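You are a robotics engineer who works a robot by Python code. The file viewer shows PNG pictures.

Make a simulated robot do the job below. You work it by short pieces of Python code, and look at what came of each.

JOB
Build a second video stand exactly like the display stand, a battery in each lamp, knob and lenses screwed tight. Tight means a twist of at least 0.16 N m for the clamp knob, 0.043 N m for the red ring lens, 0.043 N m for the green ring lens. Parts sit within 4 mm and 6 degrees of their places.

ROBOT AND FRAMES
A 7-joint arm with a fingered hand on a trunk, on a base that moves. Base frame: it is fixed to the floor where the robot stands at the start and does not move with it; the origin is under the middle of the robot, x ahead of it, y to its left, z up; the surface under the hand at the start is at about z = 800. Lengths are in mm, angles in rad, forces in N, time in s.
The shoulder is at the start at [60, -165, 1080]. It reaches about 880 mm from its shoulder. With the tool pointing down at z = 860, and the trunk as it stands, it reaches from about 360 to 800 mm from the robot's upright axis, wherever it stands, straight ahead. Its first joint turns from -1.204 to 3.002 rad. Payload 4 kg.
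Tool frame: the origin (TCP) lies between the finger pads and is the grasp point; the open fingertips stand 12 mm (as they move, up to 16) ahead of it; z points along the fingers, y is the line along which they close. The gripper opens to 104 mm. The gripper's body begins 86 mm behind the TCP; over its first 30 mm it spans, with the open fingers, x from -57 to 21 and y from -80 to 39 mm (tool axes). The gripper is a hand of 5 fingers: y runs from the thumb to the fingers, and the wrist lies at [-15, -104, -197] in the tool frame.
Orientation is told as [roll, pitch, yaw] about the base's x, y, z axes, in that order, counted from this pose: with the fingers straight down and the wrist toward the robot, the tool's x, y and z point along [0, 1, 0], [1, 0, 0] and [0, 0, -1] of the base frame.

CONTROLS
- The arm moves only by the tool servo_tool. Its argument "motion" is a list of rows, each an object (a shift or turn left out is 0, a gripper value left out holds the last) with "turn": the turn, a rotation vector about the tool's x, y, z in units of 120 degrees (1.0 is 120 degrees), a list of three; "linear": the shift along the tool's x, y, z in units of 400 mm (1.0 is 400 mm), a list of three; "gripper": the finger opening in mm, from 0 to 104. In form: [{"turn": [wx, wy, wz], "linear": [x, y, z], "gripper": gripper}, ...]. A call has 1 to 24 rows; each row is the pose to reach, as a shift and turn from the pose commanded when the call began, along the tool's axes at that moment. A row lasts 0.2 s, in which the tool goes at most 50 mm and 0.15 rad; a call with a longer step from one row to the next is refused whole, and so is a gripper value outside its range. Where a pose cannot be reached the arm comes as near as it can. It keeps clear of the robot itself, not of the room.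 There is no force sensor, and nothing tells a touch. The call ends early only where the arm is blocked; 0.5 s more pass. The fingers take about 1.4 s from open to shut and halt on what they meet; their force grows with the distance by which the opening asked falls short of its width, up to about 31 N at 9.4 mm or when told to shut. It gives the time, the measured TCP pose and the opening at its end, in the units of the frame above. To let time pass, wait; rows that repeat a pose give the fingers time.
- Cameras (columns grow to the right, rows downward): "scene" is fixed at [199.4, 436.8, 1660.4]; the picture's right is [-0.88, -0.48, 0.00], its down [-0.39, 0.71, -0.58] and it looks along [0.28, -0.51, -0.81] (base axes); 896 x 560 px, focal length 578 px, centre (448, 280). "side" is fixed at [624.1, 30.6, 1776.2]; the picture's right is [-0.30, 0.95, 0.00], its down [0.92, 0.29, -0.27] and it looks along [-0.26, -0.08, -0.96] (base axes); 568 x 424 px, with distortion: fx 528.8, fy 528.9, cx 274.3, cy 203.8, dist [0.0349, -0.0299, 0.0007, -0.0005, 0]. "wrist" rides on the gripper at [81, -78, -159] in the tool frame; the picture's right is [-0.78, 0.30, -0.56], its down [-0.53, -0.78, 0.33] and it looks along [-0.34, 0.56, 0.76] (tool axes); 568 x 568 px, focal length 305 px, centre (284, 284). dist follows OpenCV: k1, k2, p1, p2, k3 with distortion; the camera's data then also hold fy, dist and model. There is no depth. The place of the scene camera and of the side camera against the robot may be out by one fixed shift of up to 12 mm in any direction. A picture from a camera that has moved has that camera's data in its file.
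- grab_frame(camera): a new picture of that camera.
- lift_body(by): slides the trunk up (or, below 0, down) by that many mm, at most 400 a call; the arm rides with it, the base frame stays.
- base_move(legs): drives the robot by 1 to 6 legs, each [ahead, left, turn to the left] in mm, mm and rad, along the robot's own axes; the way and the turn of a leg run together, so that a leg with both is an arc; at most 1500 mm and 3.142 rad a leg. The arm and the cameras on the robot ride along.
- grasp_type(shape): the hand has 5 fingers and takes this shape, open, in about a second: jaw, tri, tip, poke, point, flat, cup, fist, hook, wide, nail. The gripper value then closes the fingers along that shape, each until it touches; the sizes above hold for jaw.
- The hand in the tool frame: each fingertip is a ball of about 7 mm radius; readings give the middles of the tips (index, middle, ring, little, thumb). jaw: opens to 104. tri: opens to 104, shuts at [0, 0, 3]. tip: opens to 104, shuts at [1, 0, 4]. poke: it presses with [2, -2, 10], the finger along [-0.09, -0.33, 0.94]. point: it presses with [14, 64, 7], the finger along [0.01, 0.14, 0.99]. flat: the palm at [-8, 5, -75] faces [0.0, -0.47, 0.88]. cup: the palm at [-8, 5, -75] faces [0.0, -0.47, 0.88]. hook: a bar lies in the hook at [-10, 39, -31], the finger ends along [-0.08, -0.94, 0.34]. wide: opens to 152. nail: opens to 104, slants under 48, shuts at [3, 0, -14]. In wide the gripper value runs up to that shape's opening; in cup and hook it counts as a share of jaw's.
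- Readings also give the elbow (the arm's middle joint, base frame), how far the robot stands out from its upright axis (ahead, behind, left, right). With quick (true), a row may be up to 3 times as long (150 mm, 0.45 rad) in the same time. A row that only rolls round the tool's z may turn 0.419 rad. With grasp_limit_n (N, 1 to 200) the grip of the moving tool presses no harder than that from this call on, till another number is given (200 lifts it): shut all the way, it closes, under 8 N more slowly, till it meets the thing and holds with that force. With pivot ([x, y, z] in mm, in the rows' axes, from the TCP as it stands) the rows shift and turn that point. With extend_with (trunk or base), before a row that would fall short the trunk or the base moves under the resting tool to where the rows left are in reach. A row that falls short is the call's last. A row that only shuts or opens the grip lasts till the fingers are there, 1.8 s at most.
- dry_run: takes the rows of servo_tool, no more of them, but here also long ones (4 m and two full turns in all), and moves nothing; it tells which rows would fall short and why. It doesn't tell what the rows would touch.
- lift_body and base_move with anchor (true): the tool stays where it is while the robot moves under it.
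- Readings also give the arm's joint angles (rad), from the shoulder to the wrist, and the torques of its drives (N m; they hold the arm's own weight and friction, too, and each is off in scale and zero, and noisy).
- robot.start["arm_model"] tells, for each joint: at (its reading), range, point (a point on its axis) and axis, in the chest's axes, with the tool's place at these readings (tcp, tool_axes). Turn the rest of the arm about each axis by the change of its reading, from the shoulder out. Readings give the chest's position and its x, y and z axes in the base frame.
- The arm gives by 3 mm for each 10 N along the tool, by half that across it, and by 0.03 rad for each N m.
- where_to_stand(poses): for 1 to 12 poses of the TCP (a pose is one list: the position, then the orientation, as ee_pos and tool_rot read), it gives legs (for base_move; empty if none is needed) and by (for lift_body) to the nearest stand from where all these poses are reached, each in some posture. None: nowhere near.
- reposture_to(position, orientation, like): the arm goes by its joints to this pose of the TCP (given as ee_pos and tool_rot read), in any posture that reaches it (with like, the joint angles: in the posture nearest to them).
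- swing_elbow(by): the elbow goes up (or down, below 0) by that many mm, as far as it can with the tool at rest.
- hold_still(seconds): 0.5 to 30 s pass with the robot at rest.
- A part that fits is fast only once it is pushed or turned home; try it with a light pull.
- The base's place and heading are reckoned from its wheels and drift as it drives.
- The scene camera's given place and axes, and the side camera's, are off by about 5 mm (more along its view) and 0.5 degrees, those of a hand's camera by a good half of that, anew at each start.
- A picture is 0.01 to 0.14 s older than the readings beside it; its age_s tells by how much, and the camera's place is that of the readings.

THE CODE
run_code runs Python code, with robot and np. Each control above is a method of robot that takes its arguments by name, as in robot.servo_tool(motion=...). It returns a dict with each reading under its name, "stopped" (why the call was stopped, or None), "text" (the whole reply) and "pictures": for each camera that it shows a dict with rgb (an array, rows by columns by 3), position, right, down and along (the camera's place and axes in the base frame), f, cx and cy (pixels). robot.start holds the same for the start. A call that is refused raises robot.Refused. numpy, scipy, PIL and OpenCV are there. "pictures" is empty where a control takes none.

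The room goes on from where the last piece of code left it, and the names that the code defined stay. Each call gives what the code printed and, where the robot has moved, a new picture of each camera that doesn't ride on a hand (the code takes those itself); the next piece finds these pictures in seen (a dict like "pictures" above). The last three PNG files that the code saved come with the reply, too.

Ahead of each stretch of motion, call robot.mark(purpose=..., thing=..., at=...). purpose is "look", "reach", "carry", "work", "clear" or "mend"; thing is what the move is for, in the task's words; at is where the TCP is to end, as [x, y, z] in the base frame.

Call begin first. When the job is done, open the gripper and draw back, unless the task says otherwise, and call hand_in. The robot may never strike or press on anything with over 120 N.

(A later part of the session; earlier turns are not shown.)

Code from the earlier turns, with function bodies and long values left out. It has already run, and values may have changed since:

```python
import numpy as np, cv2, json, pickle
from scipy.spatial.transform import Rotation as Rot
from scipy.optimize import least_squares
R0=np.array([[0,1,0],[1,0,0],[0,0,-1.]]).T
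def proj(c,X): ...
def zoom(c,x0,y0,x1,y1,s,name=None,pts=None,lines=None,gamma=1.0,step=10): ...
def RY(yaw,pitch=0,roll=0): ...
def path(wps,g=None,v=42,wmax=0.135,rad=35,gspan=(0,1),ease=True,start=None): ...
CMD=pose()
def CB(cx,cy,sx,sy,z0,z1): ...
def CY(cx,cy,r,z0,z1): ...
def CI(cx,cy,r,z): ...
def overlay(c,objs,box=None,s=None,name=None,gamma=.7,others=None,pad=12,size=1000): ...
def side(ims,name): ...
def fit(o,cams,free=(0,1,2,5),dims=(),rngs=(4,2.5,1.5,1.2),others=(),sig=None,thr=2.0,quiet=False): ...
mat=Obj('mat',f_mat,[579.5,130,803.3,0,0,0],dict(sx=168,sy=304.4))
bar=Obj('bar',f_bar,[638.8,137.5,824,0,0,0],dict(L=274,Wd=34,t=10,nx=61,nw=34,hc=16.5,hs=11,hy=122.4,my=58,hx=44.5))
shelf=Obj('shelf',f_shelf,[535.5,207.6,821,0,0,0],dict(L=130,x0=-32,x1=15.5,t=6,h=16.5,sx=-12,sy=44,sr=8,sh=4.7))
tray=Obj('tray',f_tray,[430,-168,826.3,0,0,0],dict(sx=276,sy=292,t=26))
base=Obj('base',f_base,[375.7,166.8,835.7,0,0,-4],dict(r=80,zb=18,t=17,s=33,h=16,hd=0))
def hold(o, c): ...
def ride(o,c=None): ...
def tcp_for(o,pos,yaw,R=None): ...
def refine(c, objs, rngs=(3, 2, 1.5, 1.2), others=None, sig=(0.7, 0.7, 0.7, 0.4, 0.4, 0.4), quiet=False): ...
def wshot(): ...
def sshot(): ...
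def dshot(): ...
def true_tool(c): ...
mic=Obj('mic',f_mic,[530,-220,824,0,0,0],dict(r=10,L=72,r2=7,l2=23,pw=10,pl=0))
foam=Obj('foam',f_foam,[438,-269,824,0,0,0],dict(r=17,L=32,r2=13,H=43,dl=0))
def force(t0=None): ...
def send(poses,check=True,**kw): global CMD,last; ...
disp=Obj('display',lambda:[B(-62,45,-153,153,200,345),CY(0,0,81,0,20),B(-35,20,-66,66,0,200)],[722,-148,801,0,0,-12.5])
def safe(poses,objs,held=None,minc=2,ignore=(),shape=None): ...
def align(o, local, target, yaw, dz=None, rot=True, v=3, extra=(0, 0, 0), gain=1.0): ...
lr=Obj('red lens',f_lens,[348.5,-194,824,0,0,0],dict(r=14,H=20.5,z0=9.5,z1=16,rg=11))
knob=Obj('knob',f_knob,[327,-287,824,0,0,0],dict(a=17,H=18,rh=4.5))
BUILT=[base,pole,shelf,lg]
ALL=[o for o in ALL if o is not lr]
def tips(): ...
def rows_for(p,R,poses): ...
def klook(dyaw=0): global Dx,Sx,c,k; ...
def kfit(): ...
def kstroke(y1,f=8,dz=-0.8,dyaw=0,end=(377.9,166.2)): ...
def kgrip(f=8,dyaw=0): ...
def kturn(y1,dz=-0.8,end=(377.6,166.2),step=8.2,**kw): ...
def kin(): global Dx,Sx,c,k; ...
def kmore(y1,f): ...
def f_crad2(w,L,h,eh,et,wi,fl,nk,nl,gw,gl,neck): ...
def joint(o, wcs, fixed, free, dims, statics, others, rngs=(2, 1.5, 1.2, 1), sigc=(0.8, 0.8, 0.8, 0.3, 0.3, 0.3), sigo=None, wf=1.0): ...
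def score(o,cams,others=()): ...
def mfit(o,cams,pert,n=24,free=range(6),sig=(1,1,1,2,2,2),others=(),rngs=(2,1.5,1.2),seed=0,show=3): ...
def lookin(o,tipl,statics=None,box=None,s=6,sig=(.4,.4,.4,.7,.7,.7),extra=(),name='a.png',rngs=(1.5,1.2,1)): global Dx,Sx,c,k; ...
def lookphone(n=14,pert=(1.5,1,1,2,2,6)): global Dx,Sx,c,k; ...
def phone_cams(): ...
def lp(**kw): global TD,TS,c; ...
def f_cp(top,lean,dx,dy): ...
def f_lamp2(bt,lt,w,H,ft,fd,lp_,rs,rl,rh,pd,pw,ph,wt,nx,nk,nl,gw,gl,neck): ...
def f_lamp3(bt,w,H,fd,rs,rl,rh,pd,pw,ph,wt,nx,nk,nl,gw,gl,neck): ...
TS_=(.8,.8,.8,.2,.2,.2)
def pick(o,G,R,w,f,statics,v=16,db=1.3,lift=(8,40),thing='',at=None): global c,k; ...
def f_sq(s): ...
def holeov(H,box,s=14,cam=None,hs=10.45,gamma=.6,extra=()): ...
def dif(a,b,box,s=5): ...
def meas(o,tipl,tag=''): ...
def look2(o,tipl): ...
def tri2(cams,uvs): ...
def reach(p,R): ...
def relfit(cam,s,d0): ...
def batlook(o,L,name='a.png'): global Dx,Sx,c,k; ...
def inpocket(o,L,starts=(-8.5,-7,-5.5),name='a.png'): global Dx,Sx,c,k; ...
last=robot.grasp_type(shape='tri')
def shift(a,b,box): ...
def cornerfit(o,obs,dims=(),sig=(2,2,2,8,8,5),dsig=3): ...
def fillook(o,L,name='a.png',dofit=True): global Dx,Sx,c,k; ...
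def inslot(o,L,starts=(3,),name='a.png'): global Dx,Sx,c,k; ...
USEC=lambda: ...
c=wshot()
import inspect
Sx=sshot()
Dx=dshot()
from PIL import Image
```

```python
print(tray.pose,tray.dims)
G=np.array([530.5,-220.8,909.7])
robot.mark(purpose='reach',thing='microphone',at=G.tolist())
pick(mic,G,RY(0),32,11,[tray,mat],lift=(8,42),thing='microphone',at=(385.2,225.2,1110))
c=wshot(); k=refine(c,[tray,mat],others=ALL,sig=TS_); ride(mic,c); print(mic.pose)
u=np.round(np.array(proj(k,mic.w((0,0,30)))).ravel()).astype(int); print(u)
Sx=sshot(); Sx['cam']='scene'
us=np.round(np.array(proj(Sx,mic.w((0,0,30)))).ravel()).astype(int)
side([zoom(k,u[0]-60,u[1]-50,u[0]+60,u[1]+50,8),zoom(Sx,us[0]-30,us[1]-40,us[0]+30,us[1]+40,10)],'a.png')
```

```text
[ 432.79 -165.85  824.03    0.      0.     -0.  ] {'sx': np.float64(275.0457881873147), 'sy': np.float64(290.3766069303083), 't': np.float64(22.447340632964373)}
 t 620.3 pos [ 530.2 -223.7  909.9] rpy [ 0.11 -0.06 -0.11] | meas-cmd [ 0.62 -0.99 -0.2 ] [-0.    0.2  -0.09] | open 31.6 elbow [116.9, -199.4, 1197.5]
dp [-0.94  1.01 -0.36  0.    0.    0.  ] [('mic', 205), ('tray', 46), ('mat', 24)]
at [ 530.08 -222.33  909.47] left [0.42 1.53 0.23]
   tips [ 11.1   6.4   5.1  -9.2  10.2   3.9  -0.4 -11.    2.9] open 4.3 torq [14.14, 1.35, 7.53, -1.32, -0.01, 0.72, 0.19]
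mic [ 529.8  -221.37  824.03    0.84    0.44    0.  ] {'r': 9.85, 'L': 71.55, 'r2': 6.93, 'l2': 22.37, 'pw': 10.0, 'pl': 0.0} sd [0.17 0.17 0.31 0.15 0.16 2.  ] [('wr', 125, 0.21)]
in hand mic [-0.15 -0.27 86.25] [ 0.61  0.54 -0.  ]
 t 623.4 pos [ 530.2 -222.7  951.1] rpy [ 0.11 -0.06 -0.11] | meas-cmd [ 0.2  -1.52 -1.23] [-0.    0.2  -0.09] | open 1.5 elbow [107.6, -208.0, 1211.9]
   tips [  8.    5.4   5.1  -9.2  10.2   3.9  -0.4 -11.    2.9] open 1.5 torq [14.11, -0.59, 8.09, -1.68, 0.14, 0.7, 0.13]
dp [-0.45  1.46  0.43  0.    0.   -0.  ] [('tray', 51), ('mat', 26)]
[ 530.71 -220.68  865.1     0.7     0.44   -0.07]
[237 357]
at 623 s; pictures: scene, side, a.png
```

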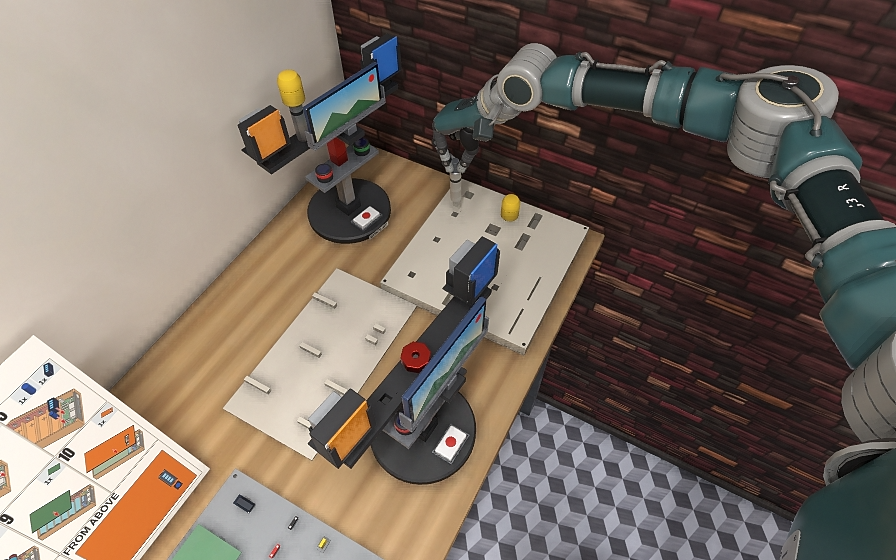

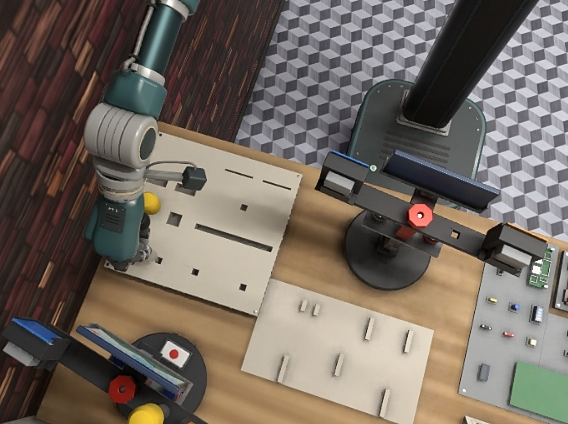

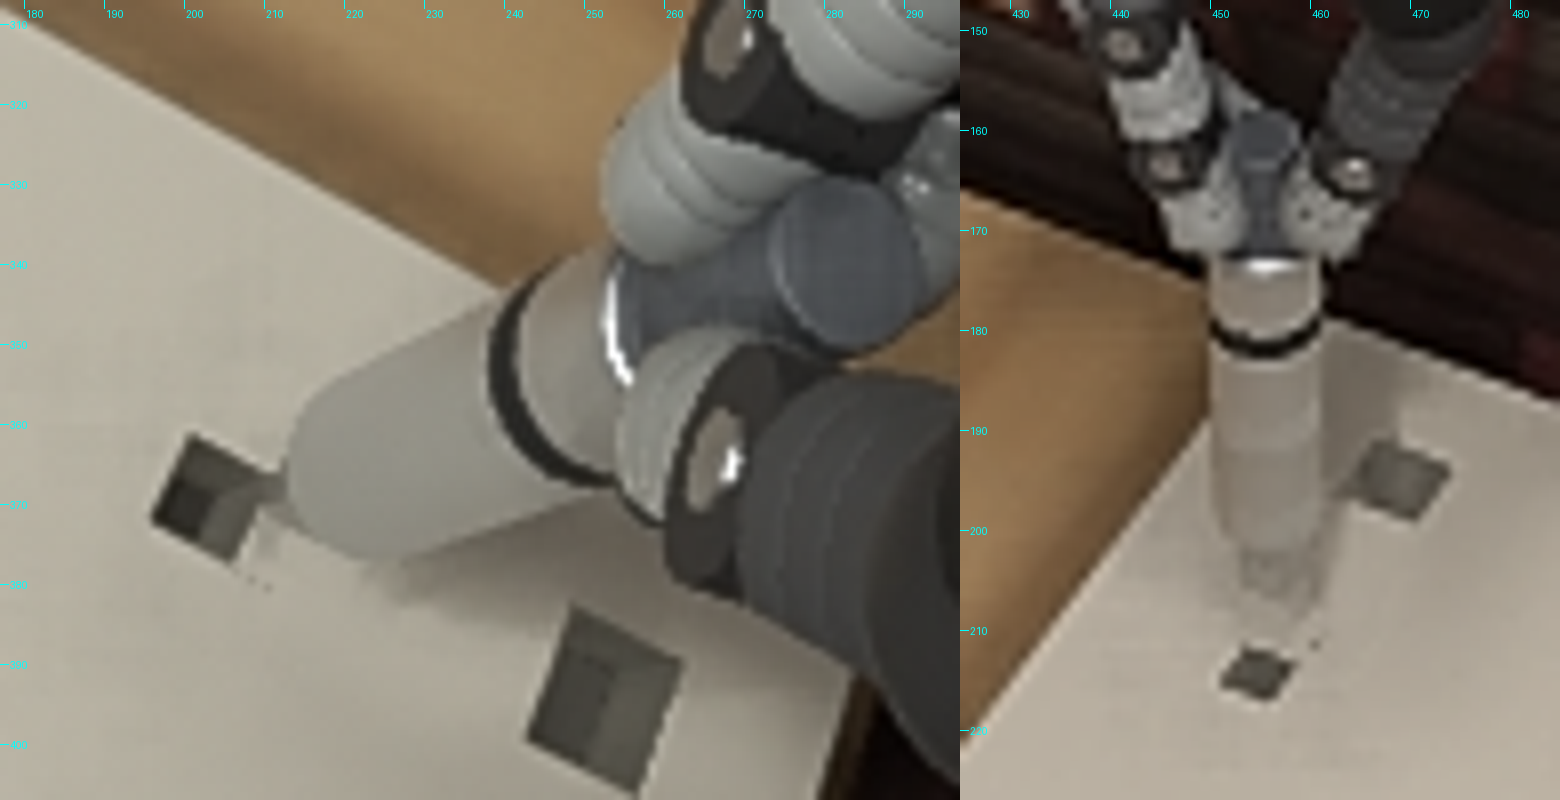

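```python
mic.dims['pl']=17
try: mic.build()
except Exception as e: print('nb',e)
print([a for a in dir(mic) if not a.startswith('__')])
fit(mic,[k],free=range(6),rngs=(2,1.5,1.2),sig=[.7,.7,.5,1,1,.5],others=[tray]); 
def bp(c,u,v,z):
    d=np.array(c['along'])+np.array(c['right'])*(u-c['cx'])/c['f']+np.array(c['down'])*(v-c['cy'])/c['f']; p=np.array(c['position']); return p+d*(z-p[2])/d[2]
P=np.array([bp(k,*uv,824) for uv in [(201,361.2),(210.8,366.5),(206.2,377.4),(195.8,371.8)]]); print(P, P.mean(0))
for i in range(4):
    d=P[(i+1)%4]-P[i]; print(np.linalg.norm(d),np.degrees(np.arctan2(d[1],d[0])))
side([overlay(k,[mic],(180,310,300,410),8),overlay(Sx,[mic],(425,150,485,230),10)],'a.png')
```

```text
nb 'Obj' object has no attribute 'build'
['Rt', 'dims', 'f', 'inhand', 'name', 'pose', 'prims', 'set', 'w']
mic [ 531.73 -221.92  858.49    1.98    1.94   -0.12] {'r': 9.85, 'L': 71.55, 'r2': 6.93, 'l2': 22.37, 'pw': 10.0, 'pl': 17.0} sd [0.58 0.62 2.   0.41 0.34 0.53] [('wr', 80, 0.26)]
[[ 536.04 -214.98  824.  ]
 [ 535.85 -225.89  824.  ]
 [ 524.98 -226.28  824.  ]
 [ 525.29 -214.94  824.  ]] [ 530.54 -220.52  824.  ]
10.915138929591123 -90.9702939719437
10.877926855370072 -177.9637876012488
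11.338558736432672 88.44613295623348
10.748484986515246 -0.1828950434846967
at 623 s; pictures: a.png
```

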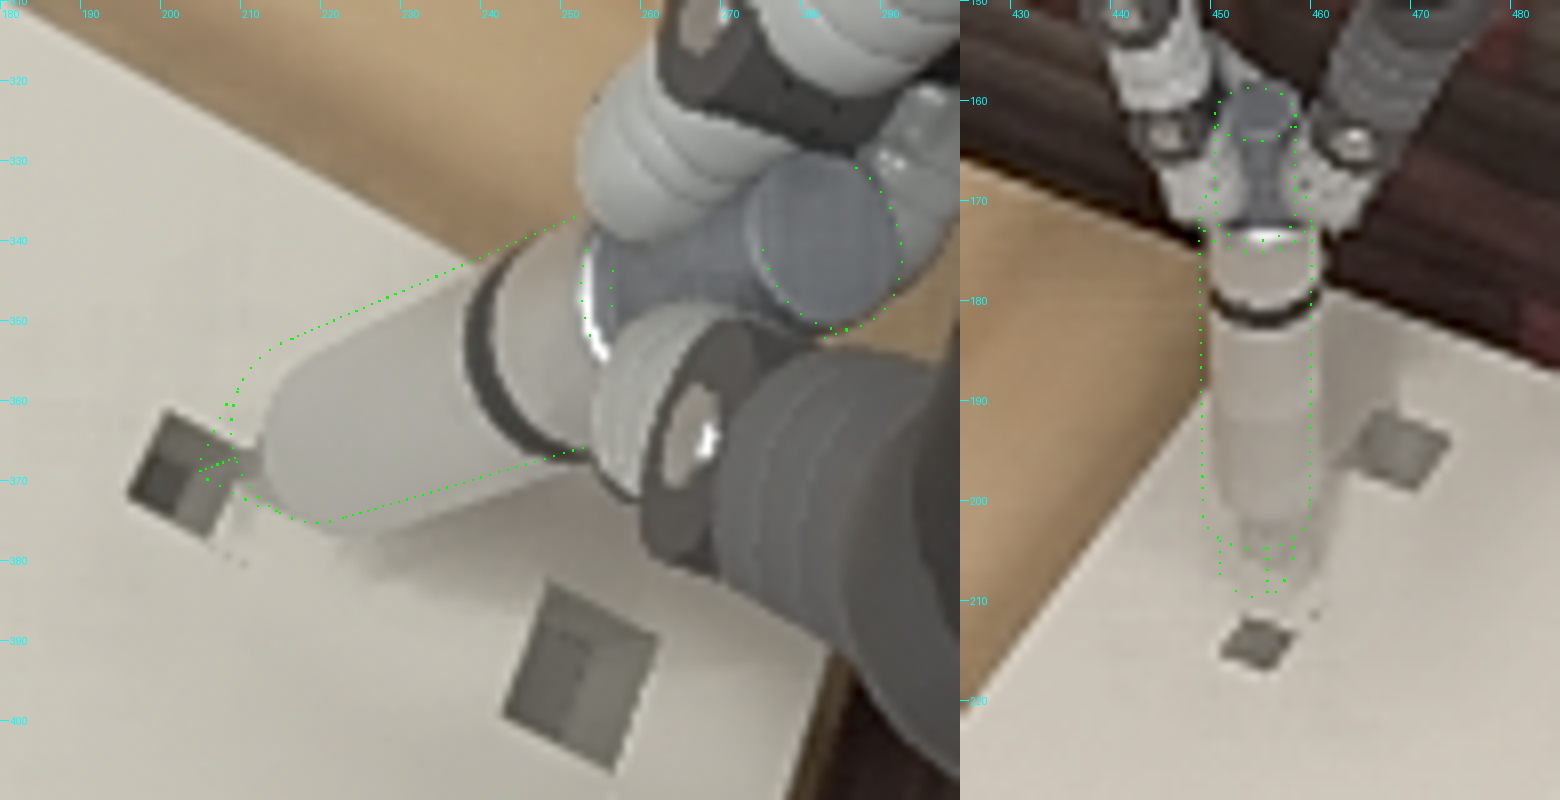

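```python
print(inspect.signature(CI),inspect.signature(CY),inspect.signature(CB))
ride(mic,c); mic.dims['pl']=0
def f_mic2(r,L,r2,l2,pw,pl,b0,b1,rb): return [CY(0,0,r,0,L),CY(0,0,r2,L,L+l2),CY(0,0,rb,b0,b1)]+([CB(0,0,pw,pw,-pl,0)] if pl>0 else [])
mic.f=f_mic2; mic.dims.update(b0=52,b1=56,rb=10.2)
print(mic.pose)
side([overlay(k,[mic],(180,310,300,410),8),overlay(Sx,[mic],(425,150,485,230),10)],'a.png')
```

```text
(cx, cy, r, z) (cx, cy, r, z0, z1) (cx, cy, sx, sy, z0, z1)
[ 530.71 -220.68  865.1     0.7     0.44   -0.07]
at 623 s; pictures: a.png
```

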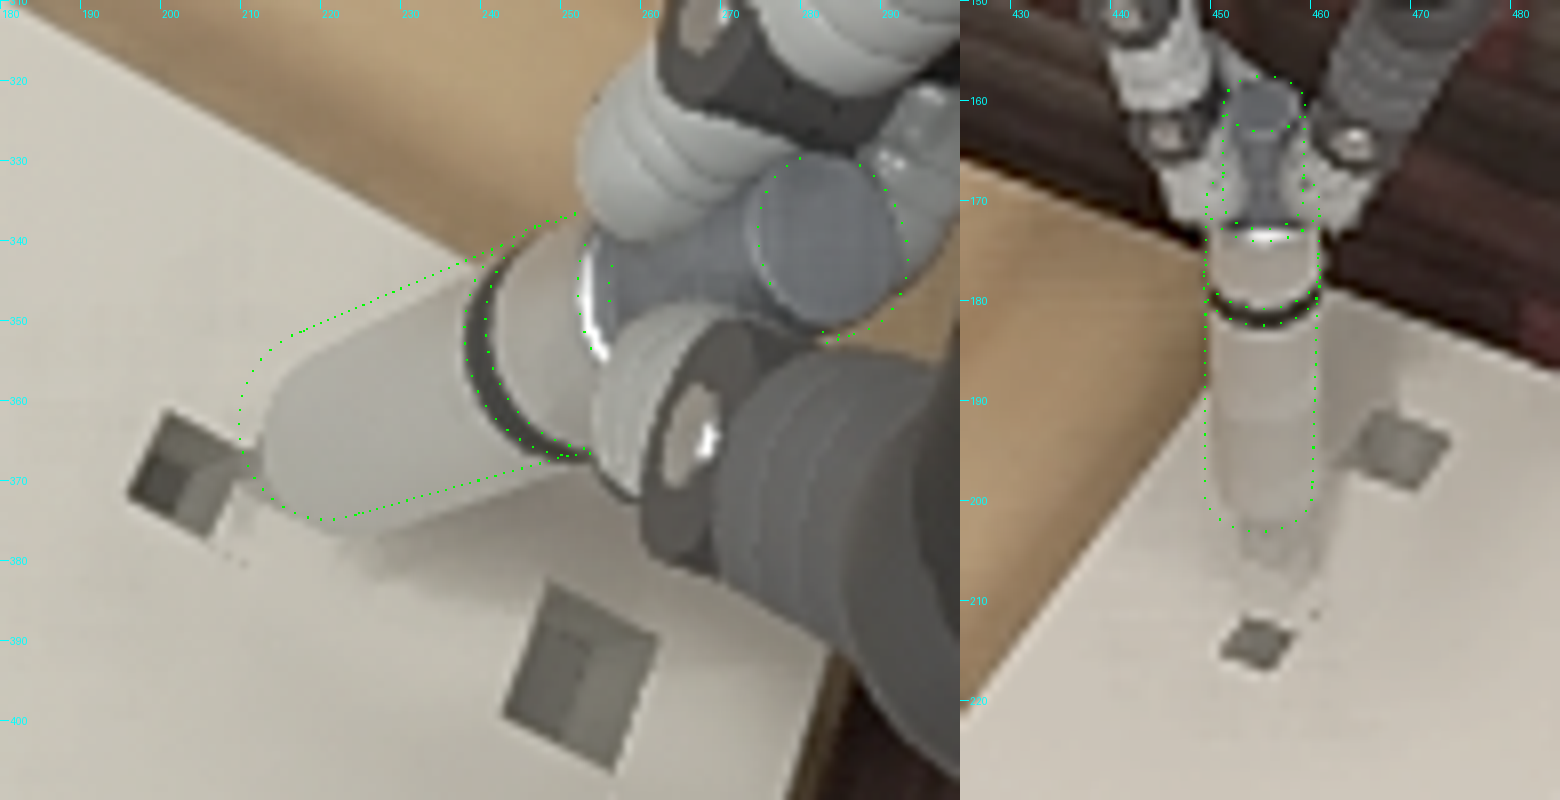

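```python
ride(mic,c)
def pfit(o,pairs,sig,free=(0,1,2,3,4)):
    p0=o.pose.copy()
    def f(x):
        o.pose=p0.copy(); o.pose[list(free)]+=x
        return np.r_[np.concatenate([(np.array(proj(cc,o.w(l))).ravel()-uv)/s_ for cc,l,uv,s_ in pairs]),x/np.array(sig)]
    r=least_squares(f,np.zeros(len(free))); f(r.x); print(o.pose,np.round(r.fun,1))
pfit(mic,[(k,(0,0,93.9),(282.3,339.8),.3),(k,(0,0,0),(224,365.3),.5)],[5,5,.4,5,5])
fit(mic,[k,Sx],free=range(6),dims=('b0','b1','rb'),rngs=(1.5,1.2,1),sig=[1,1,.4,1,1,.2,1,1,.3],others=[tray]);
hold(mic,c)
mic.dims['pl']=17
side([overlay(k,[mic],(180,310,300,410),8),overlay(Sx,[mic],(425,150,485,230),10)],'a.png')
```

```text
[ 530.04 -223.92  865.11   -2.12    0.67   -0.07] [ 0.   0.  -0.1 -0.  -0.1 -0.6  0.  -0.6  0. ]
mic [ 530.23 -223.92  865.05   -1.74    0.77   -0.07] {'r': 9.85, 'L': 71.55, 'r2': 6.93, 'l2': 22.37, 'pw': 10.0, 'pl': 0.0, 'b0': 50.09, 'b1': 55.76, 'rb': 9.96} sd [0.19 0.18 0.37 0.16 0.16 0.2  0.54 0.51 0.18] [('wr', 163, 0.16), ('sc', 114, 0.15)]
in hand mic [-3.4  -0.74 86.3 ] [-1.83  0.87 -0.  ]
at 623 s; pictures: a.png
```

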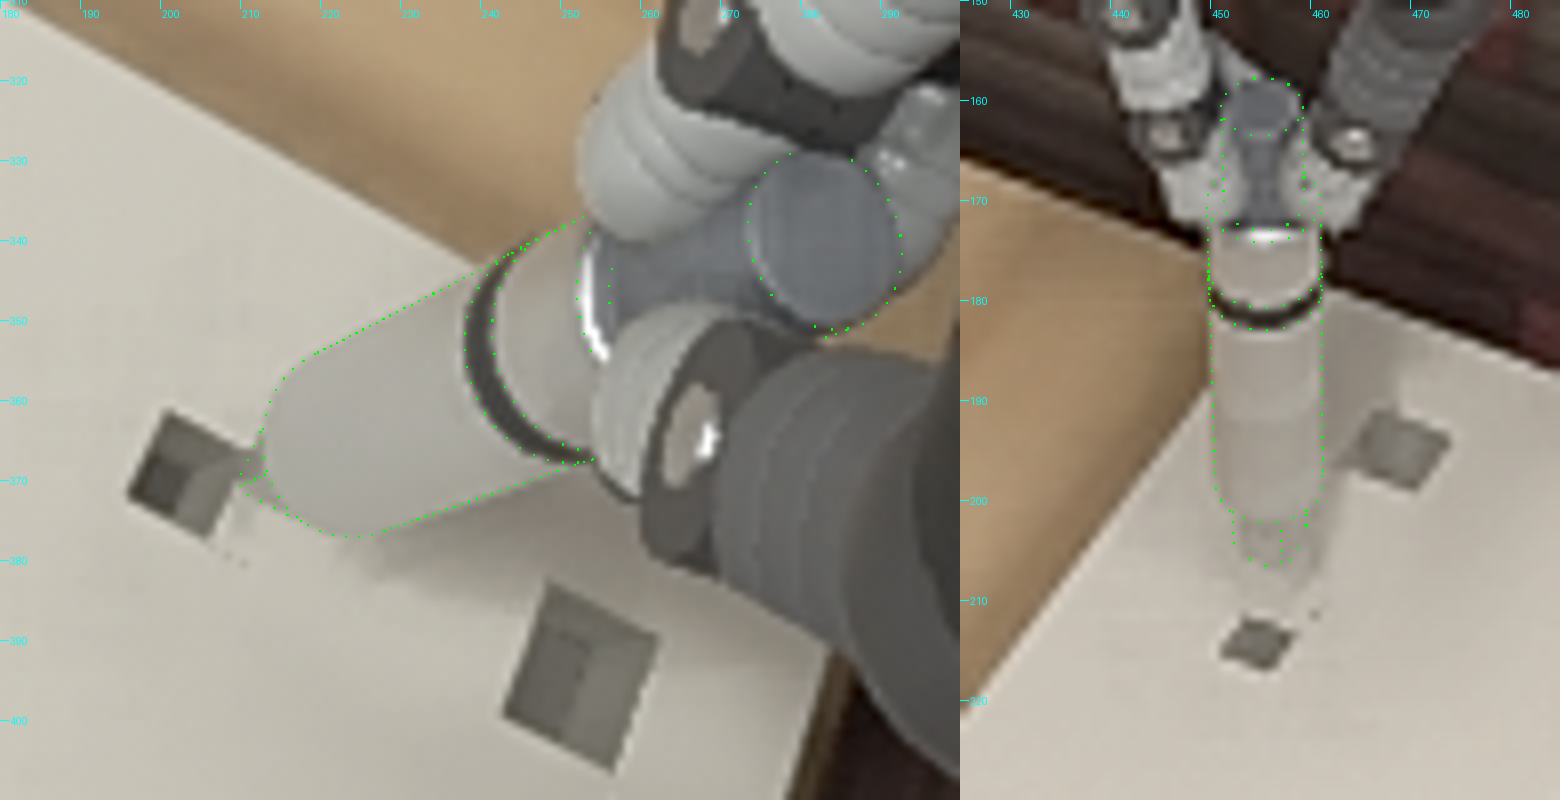

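```python
def enh(cc,box,s):
    x0,y0,x1,y1=box; a=cc['rgb'][y0:y1,x0:x1].astype(float); lo,hi=np.percentile(a,[2,99]); a=np.clip((a-lo)/(hi-lo),0,1)*255
    return Image.fromarray(a.astype(np.uint8)).resize(((x1-x0)*s,(y1-y0)*s),Image.BICUBIC)
ims=[enh(k,(200,355,230,385),20),overlay(k,[mic],(200,355,230,385),20),enh(Sx,(447,196,465,211),40)]
print([type(i) for i in ims])
side(ims,'a.png')
for o in (mic,):
    if o in ALL: ALL.remove(o)
H=bar.w((0,58,0)); print(H,bar.dims,[o.name for o in ALL])
pT,RT=tcp_for(mic,H,-6.8); print(pT,np.degrees(Rot.from_matrix(RT@R0.T).as_euler('xyz')))
```

```text
[<class 'PIL.Image.Image'>, <class 'PIL.Image.Image'>, <class 'PIL.Image.Image'>]
[ 385.15  225.2  1024.3 ] {'L': np.float64(279.3691318324618), 'Wd': np.float64(33.64973976259269), 't': np.float64(9.695728834895531), 'nx': np.float64(59.696172702472325), 'nw': np.float64(33.844758345183806), 'hc': np.float64(16.309614314926435), 'hs': np.float64(10.453253808947819), 'hy': np.float64(121.92873600260775), 'my': np.float64(57.97372741871792), 'hx': np.float64(43.945216358292846)} ['foam', 'wall']
[ 384.67  225.91 1110.66] [ 1.83 -0.87 -6.83]
at 623 s; pictures: a.png
```

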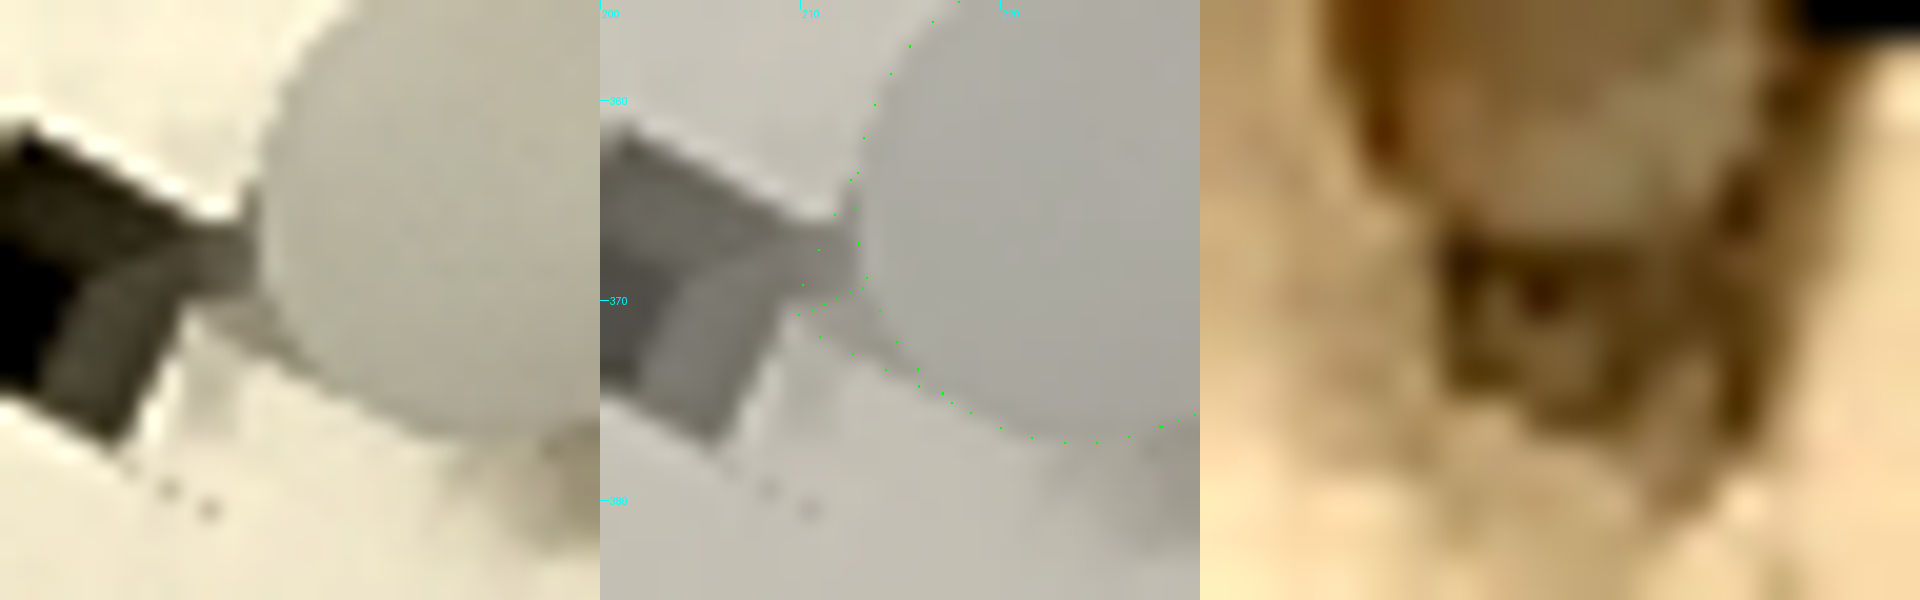

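```python
off=np.array([2,-1,-1.5])
hov=pT+[0,0,17+10]-off
R_=CMD[1]
wps=[(np.array([525,-190,1060.]),RY(-1)),(np.array([495,-20,1150.]),RY(-3)),(np.array([450,170,1160.]),RT),(np.array([400,226,1156.]),RT),(hov+[1,0,6],RT),(hov,RT)]
ps=path(wps,v=36,rad=45)
print(len(ps))
safe(ps,BUILT+ALL,held=mic,minc=6)
robot.mark(purpose='carry',thing='microphone',at=[float(x) for x in pT])
send(ps); TQ0=np.array(last['joint torques'])
lookin(mic,(0,0,-17))
```

```text
18
18 rows; clearance {'bar': (11.5, 'held', 17), 'lampA': (22.9, 'held', 16)}
dp [ 1.27 -2.29 -1.79  0.3   0.14  0.09]
mic [ 385.34  227.02 1050.79    0.34    1.69   -6.73] tip [ 384.86  227.17 1033.8 ] inhand [-2.85 -2.3  84.14] cmd [ 382.67  226.91 1139.16] F [-0. -0. -0.]
   tips [  9.6   5.4   4.4  -9.6  10.6   3.5  -0.4 -11.    2.9] open 3.4 torq [13.53, -1.74, 7.51, -3.49, -0.89, 0.04, 0.12]
at 628 s; pictures: scene, side, a.png
```

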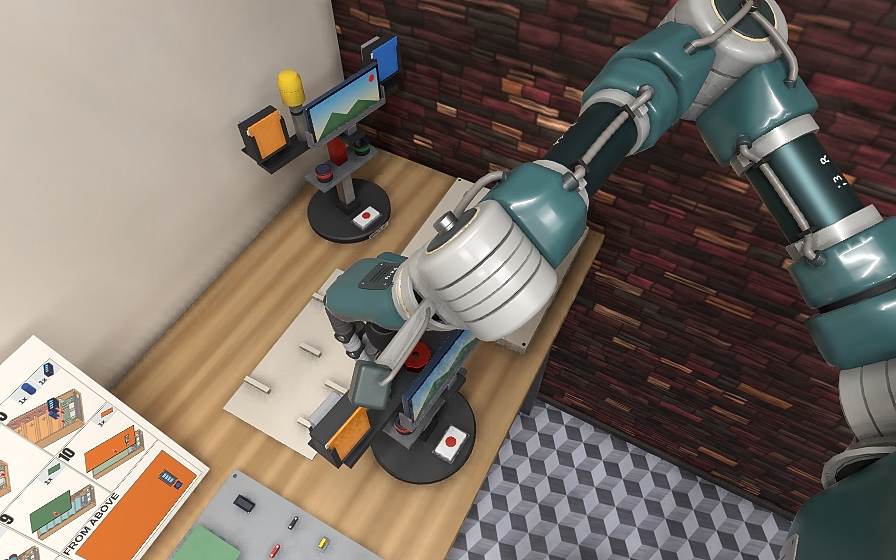

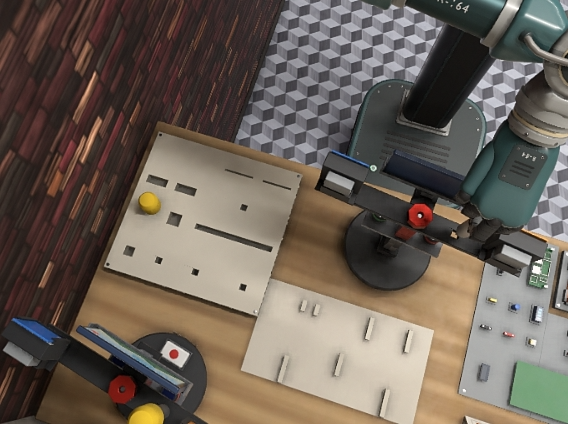

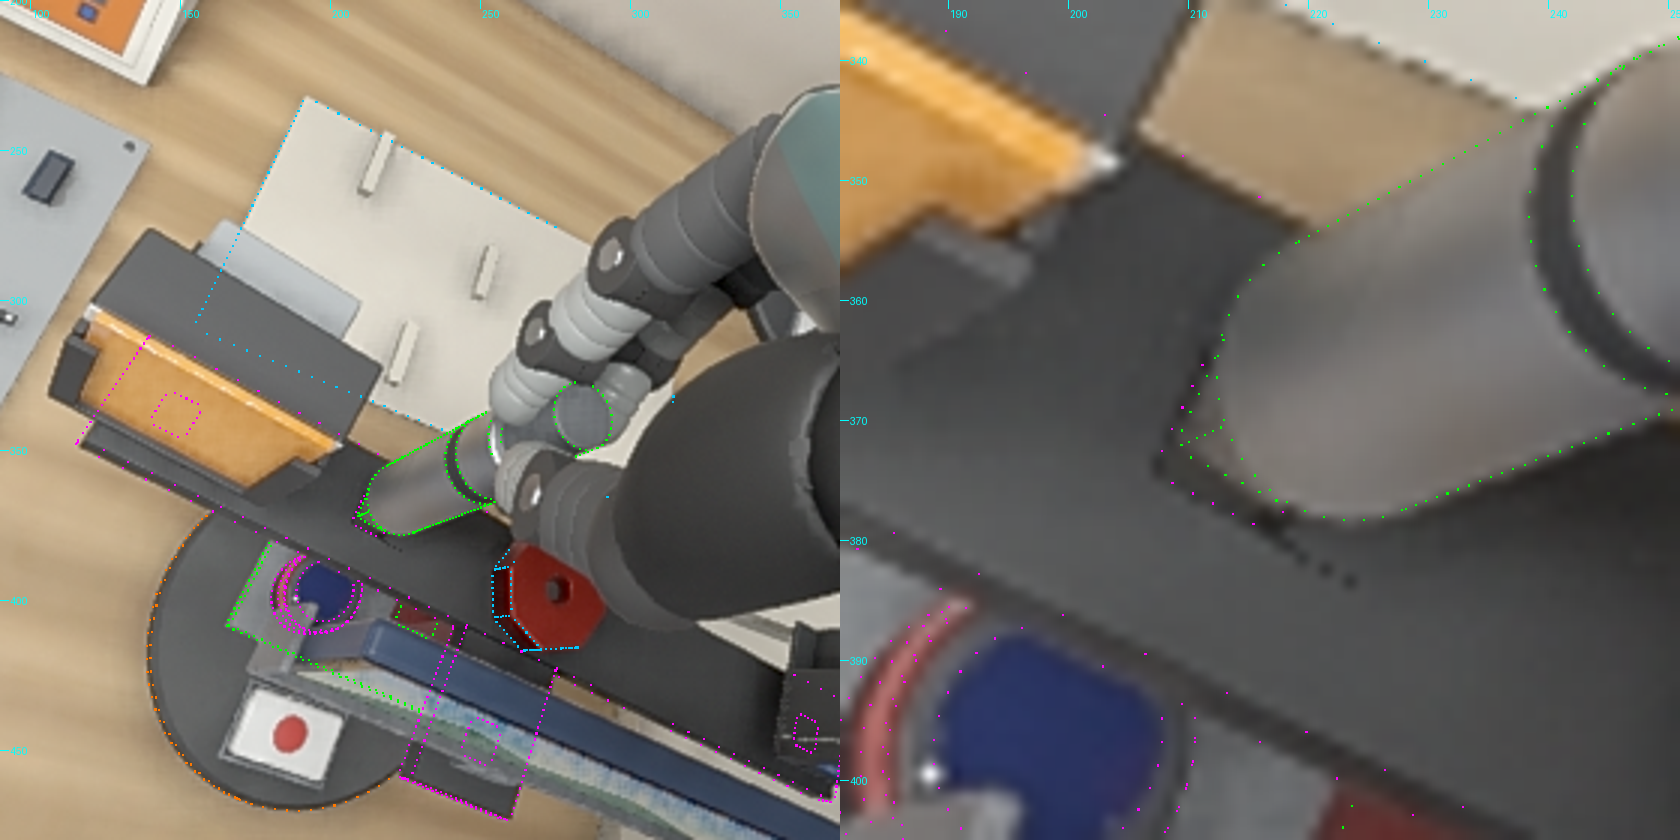

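```python
ride(mic,c); print(mic.pose)
fit(mic,[k],free=range(6),rngs=(1.5,1.2,1),sig=[1,1,.02,1.5,1.5,1],others=BUILT); print('tip',mic.w((0,0,-17)),'H',H)
tt=true_tool(c); print(tt[0],tt[0]-CMD[0], tt[1].T@(mic.pose[:3]-tt[0]))
side([enh(k,(198,355,232,385),22),overlay(k,[mic,bar],(198,355,232,385),22)],'a.png')
```

```text
[ 386.84  226.37 1048.63    0.34    0.7    -6.6 ]
mic [ 385.81  226.46 1048.63    0.6     1.97   -6.84] {'r': 9.85, 'L': 71.55, 'r2': 6.93, 'l2': 22.37, 'pw': 10.0, 'pl': 17.0, 'b0': 50.09, 'b1': 55.76, 'rb': 9.96} sd [0.16 0.16 0.02 0.15 0.15 1.3 ] [('wr', 183, 0.21)]
tip [ 385.25  226.71 1031.64] H [ 385.15  225.2  1024.3 ]
[ 387.34  226.44 1134.99] [ 4.67 -0.47 -4.17] [-3.43 -1.78 86.29]
at 628 s; pictures: a.png
```

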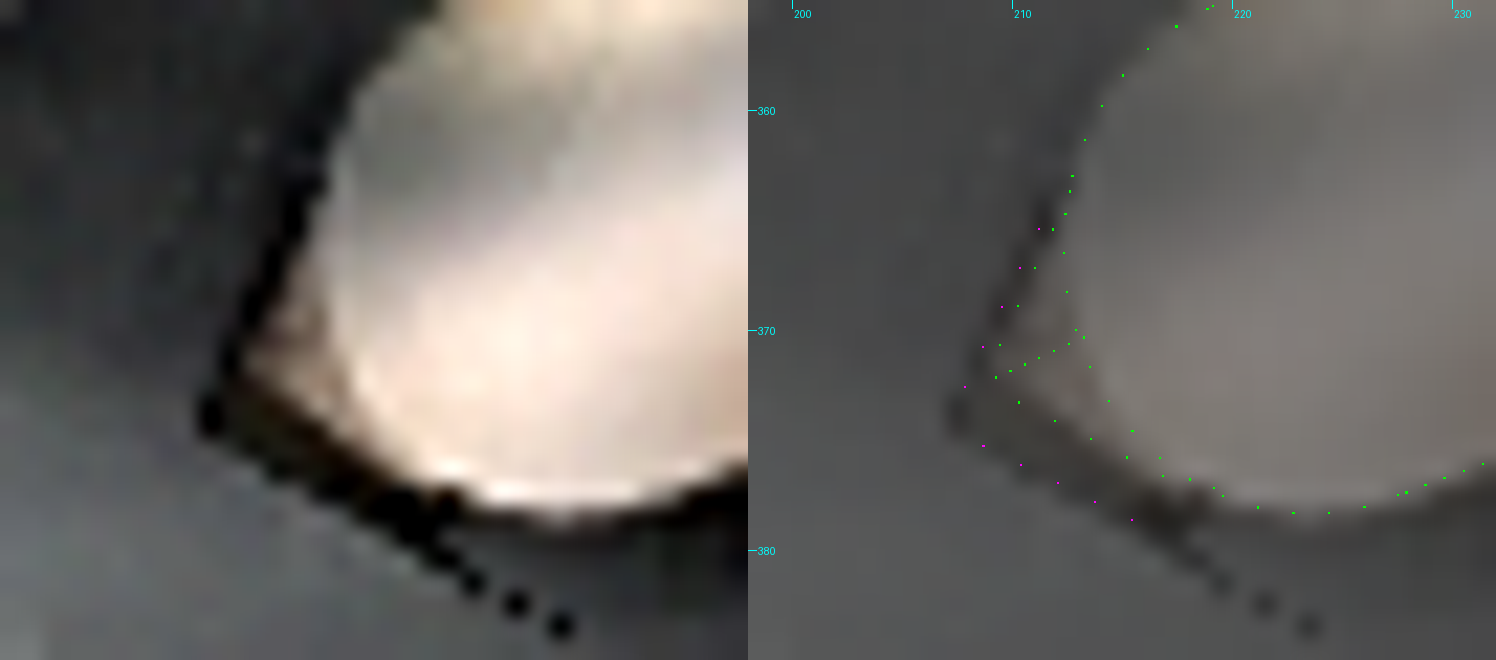

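```python
hold(mic,c)
def lookm(zin=86.3):
    global c,k
    c=wshot(); st=[bar,knob,base,shelf,lr,mat]
    ride(mic,c); k=refine(c,st,others=BUILT+[mic,mat],quiet=True); ride(mic,c); k=refine(c,st,others=BUILT+[mic,mat],rngs=(1.5,1.2,1),quiet=True); ride(mic,c)
    fit(mic,[k],free=range(6),rngs=(2,1.5,1.2,1),sig=[1,1,.05,1.5,1.5,1],others=BUILT,quiet=True); tt=true_tool(c)
    print('dp',c['dp']*[1,1,1,57,57,57]); print(mic.pose,'tip',mic.w((0,0,-17)),'H',H,'tcp',tt[0],'cmd',CMD[0],'inh',tt[1].T@(mic.pose[:3]-tt[0]),'F',force()); tips()
    return side([overlay(k,[mic]+st,(130,260,330,460),4),overlay(k,[mic,bar],(195,335,265,395),12)],'a.png')
align(mic,(0,0,-17),H,-6.8,dz=[-3.5],v=3)
lookm()
```

```text
in hand mic [-3.43 -1.78 86.29] [-1.57  2.13 -0.29]
correct [-3.49 -0.01  0.01] [-0.83 -1.88  0.05]
 t 628.8 pos [ 381.3  227.9 1135.1] rpy [ 1.32 -2.29 -6.76] | meas-cmd [ 2.12  1.   -0.57] [ 0.15  0.53 -0.  ] | open 2.5 elbow [209.1, -89.1, 1340.4]
dp [ 2.03 -1.72 -2.05  0.39  0.25  0.13]
[ 384.22  223.85 1046.69   -0.78    0.4   -11.22] tip [ 384.06  223.65 1029.69] H [ 385.15  225.2  1024.3 ] tcp [ 383.66  225.95 1133.05] cmd [ 379.18  226.9  1135.67] inh [-4.56 -2.2  86.24] F [ 1.05 -0.81 -0.24]
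   tips [  9.1   5.    4.7  -9.6  10.6   3.5  -0.4 -11.    2.9] open 2.5 torq [13.91, -2.61, 7.34, -3.09, -0.9, -0.15, 0.2]
at 629 s; pictures: scene, side, a.png
```

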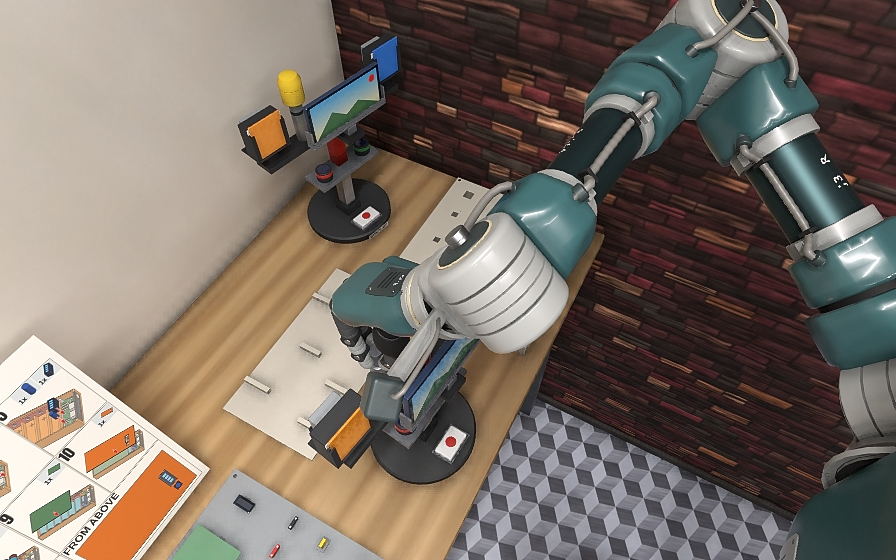

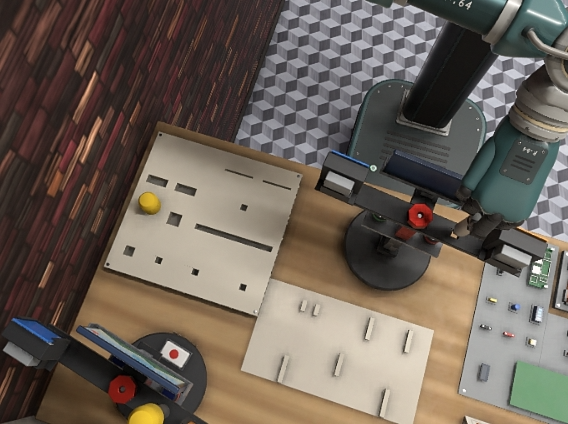

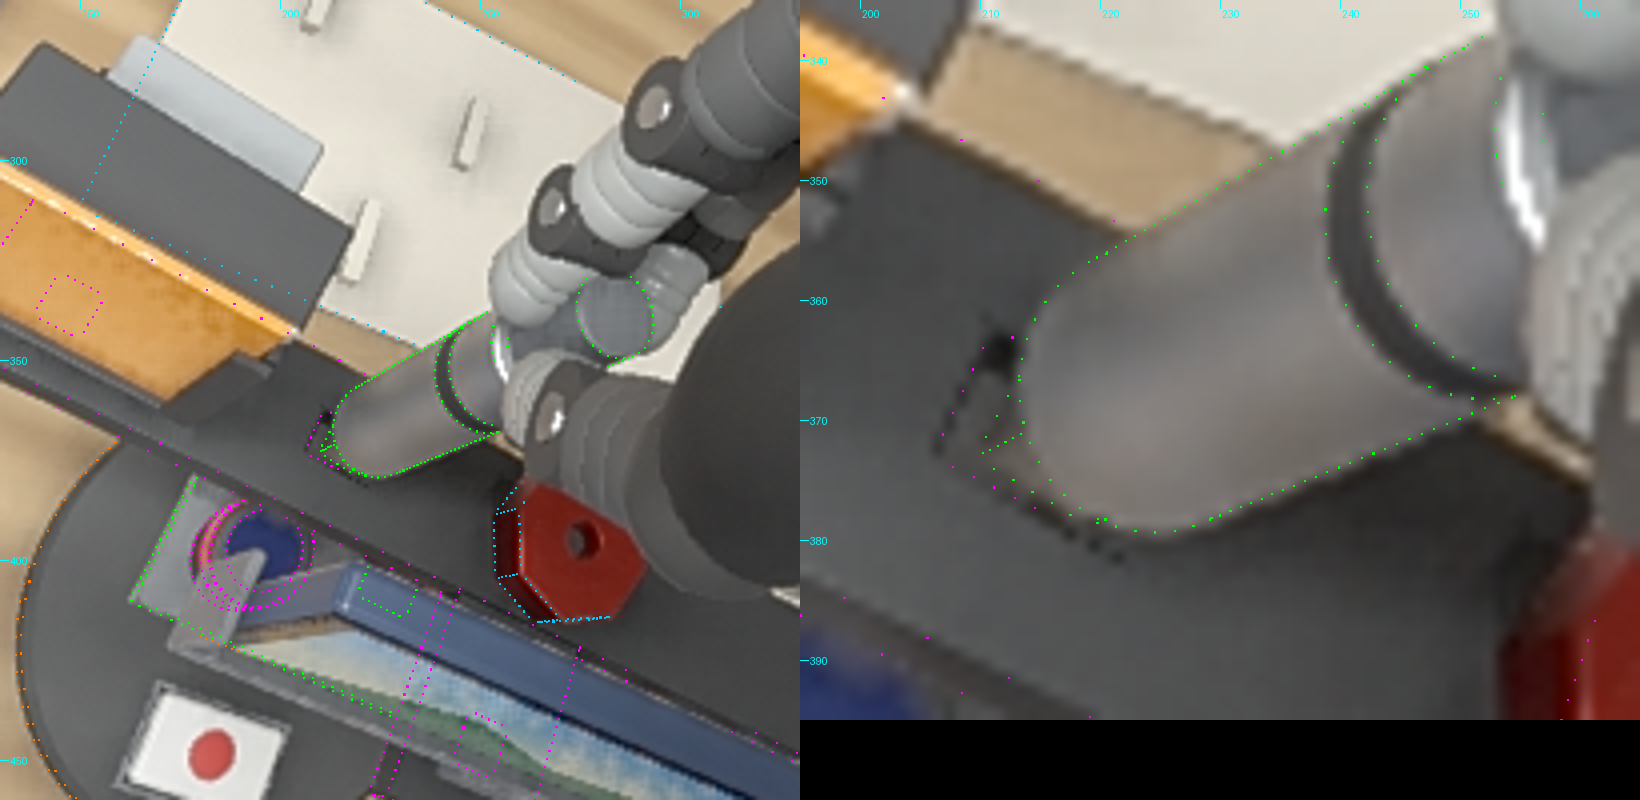

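```python
mic.pose[5]=-7.5; hold(mic,c); TQ0=np.array(last['joint torques'])
align(mic,(0,0,-17),H,-6.8,dz=[-0.5,-4,-8],rot=False,v=2.5)
lookm()
```

```text
in hand mic [-4.56 -2.2  86.24] [-2.5   2.36 -0.95]
correct [1.08 1.57 0.  ] [0. 0. 0.]
 t 630.1 pos [ 382.   226.9 1127.9] rpy [ 1.32 -2.29 -6.76] | meas-cmd [ 1.75 -1.57  0.23] [ 0.15  0.53 -0.  ] | open 2.3 elbow [211.1, -91.2, 1341.3]
dp [ 1.34 -1.48 -2.22  0.27  0.14  0.17]
[ 384.51  223.32 1038.94   -0.97    0.25   -7.47] tip [ 384.4   223.04 1021.94] H [ 385.15  225.2  1024.3 ] tcp [ 383.74  225.77 1125.29] cmd [ 380.25  228.47 1127.67] inh [-4.76 -2.09 86.24] F [-0.6   0.77  0.31]
   tips [  9.1   5.    4.7  -9.6  10.6   3.5  -0.4 -11.    2.9] open 2.3 torq [13.45, -1.83, 7.51, -3.33, -0.84, -0.02, 0.16]
at 630 s; pictures: scene, side, a.png
```

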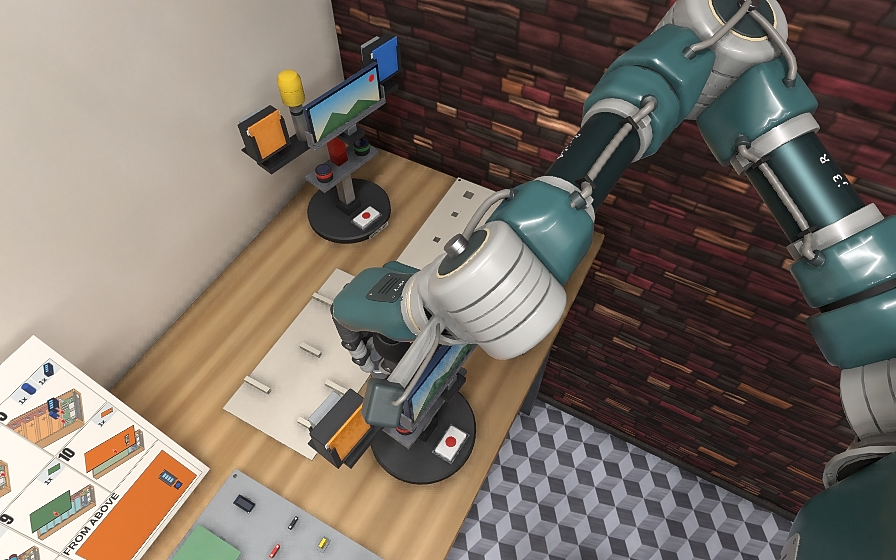

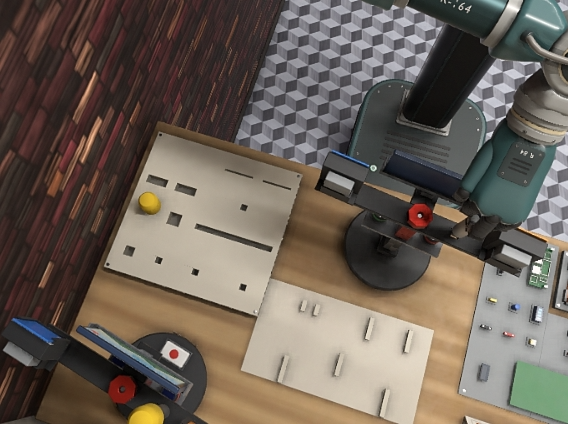

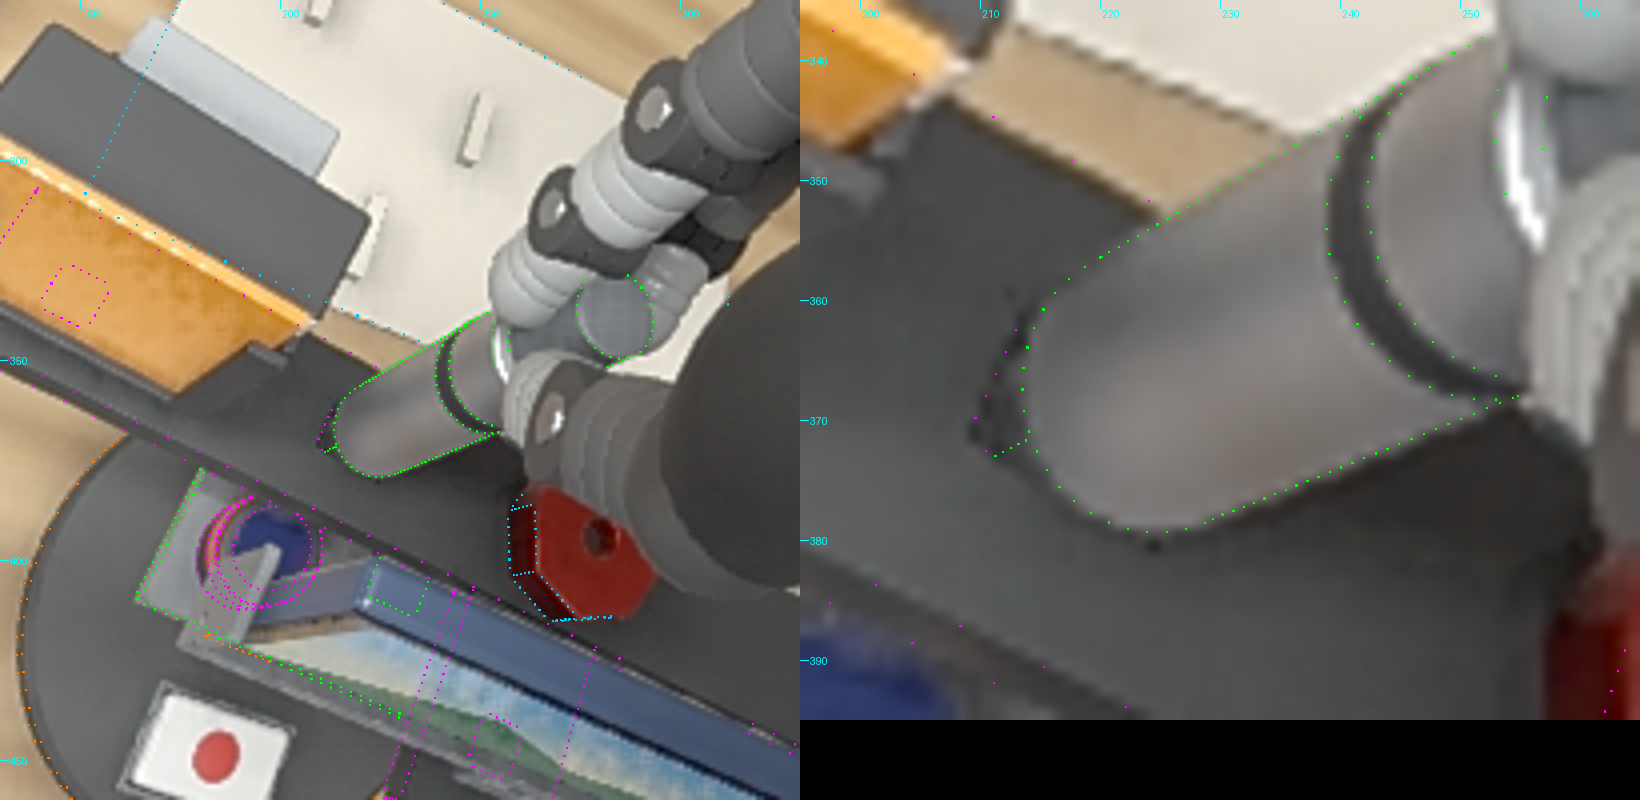

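```python
cs=[wshot() for i in range(6)]
avg=np.mean([x['rgb'].astype(float) for x in cs],0)
k2=dict(k); k2['rgb']=avg
def enh2(cc,box,s,lo,hi):
    x0,y0,x1,y1=box; a=cc['rgb'][y0:y1,x0:x1].astype(float); a=np.clip((a-lo)/(hi-lo),0,1)*255
    return Image.fromarray(a.astype(np.uint8)).resize(((x1-x0)*s,(y1-y0)*s),Image.BICUBIC)
print(avg[364:378,206:216].mean(2).round())
side([enh2(k2,(200,355,232,385),24,15,70),overlay(k,[mic,bar],(200,355,232,385),24)],'a.png')
print([np.round(proj(k,bar.w((sx*5.23,58+sy*5.23,0))),1) for sx in(-1,1) for sy in (-1,1)])
print([np.round(proj(k,mic.w((sx*5,sy*5,-17))),1) for sx in(-1,1) for sy in (-1,1)])
```

```text
[[45. 42. 40. 40. 40. 37. 24. 38. 64. 60.]
 [44. 42. 40. 40. 39. 28. 39. 53. 65. 62.]
 [44. 41. 40. 39. 38. 25. 44. 54. 64. 64.]
 [44. 42. 41. 40. 33. 34. 36. 47. 66. 65.]
 [44. 42. 41. 40. 22. 29. 29. 50. 68. 67.]
 [45. 43. 45. 44. 24. 28. 31. 43. 70. 68.]
 [45. 44. 46. 27. 33. 27. 31. 34. 71. 69.]
 [49. 48. 48. 25. 30. 28. 34. 39. 61. 70.]
 [50. 50. 51. 51. 36. 21. 32. 39. 56. 74.]
 [52. 51. 50. 52. 50. 35. 31. 33. 43. 63.]
 [53. 52. 51. 50. 49. 50. 46. 35. 36. 44.]
 [54. 52. 52. 50. 49. 50. 50. 46. 38. 40.]
 [53. 52. 51. 50. 48. 49. 48. 45. 43. 40.]
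 [54. 53. 51. 50. 50. 49. 48. 45. 43. 42.]]
[array([219.1, 377. ]), array([208.7, 371.7]), array([223.9, 366. ]), array([213.8, 360.7])]
[array([219.9, 378.7]), array([210. , 373.6]), array([224.5, 368.3]), array([214.9, 363.2])]
at 630 s; pictures: a.png
```

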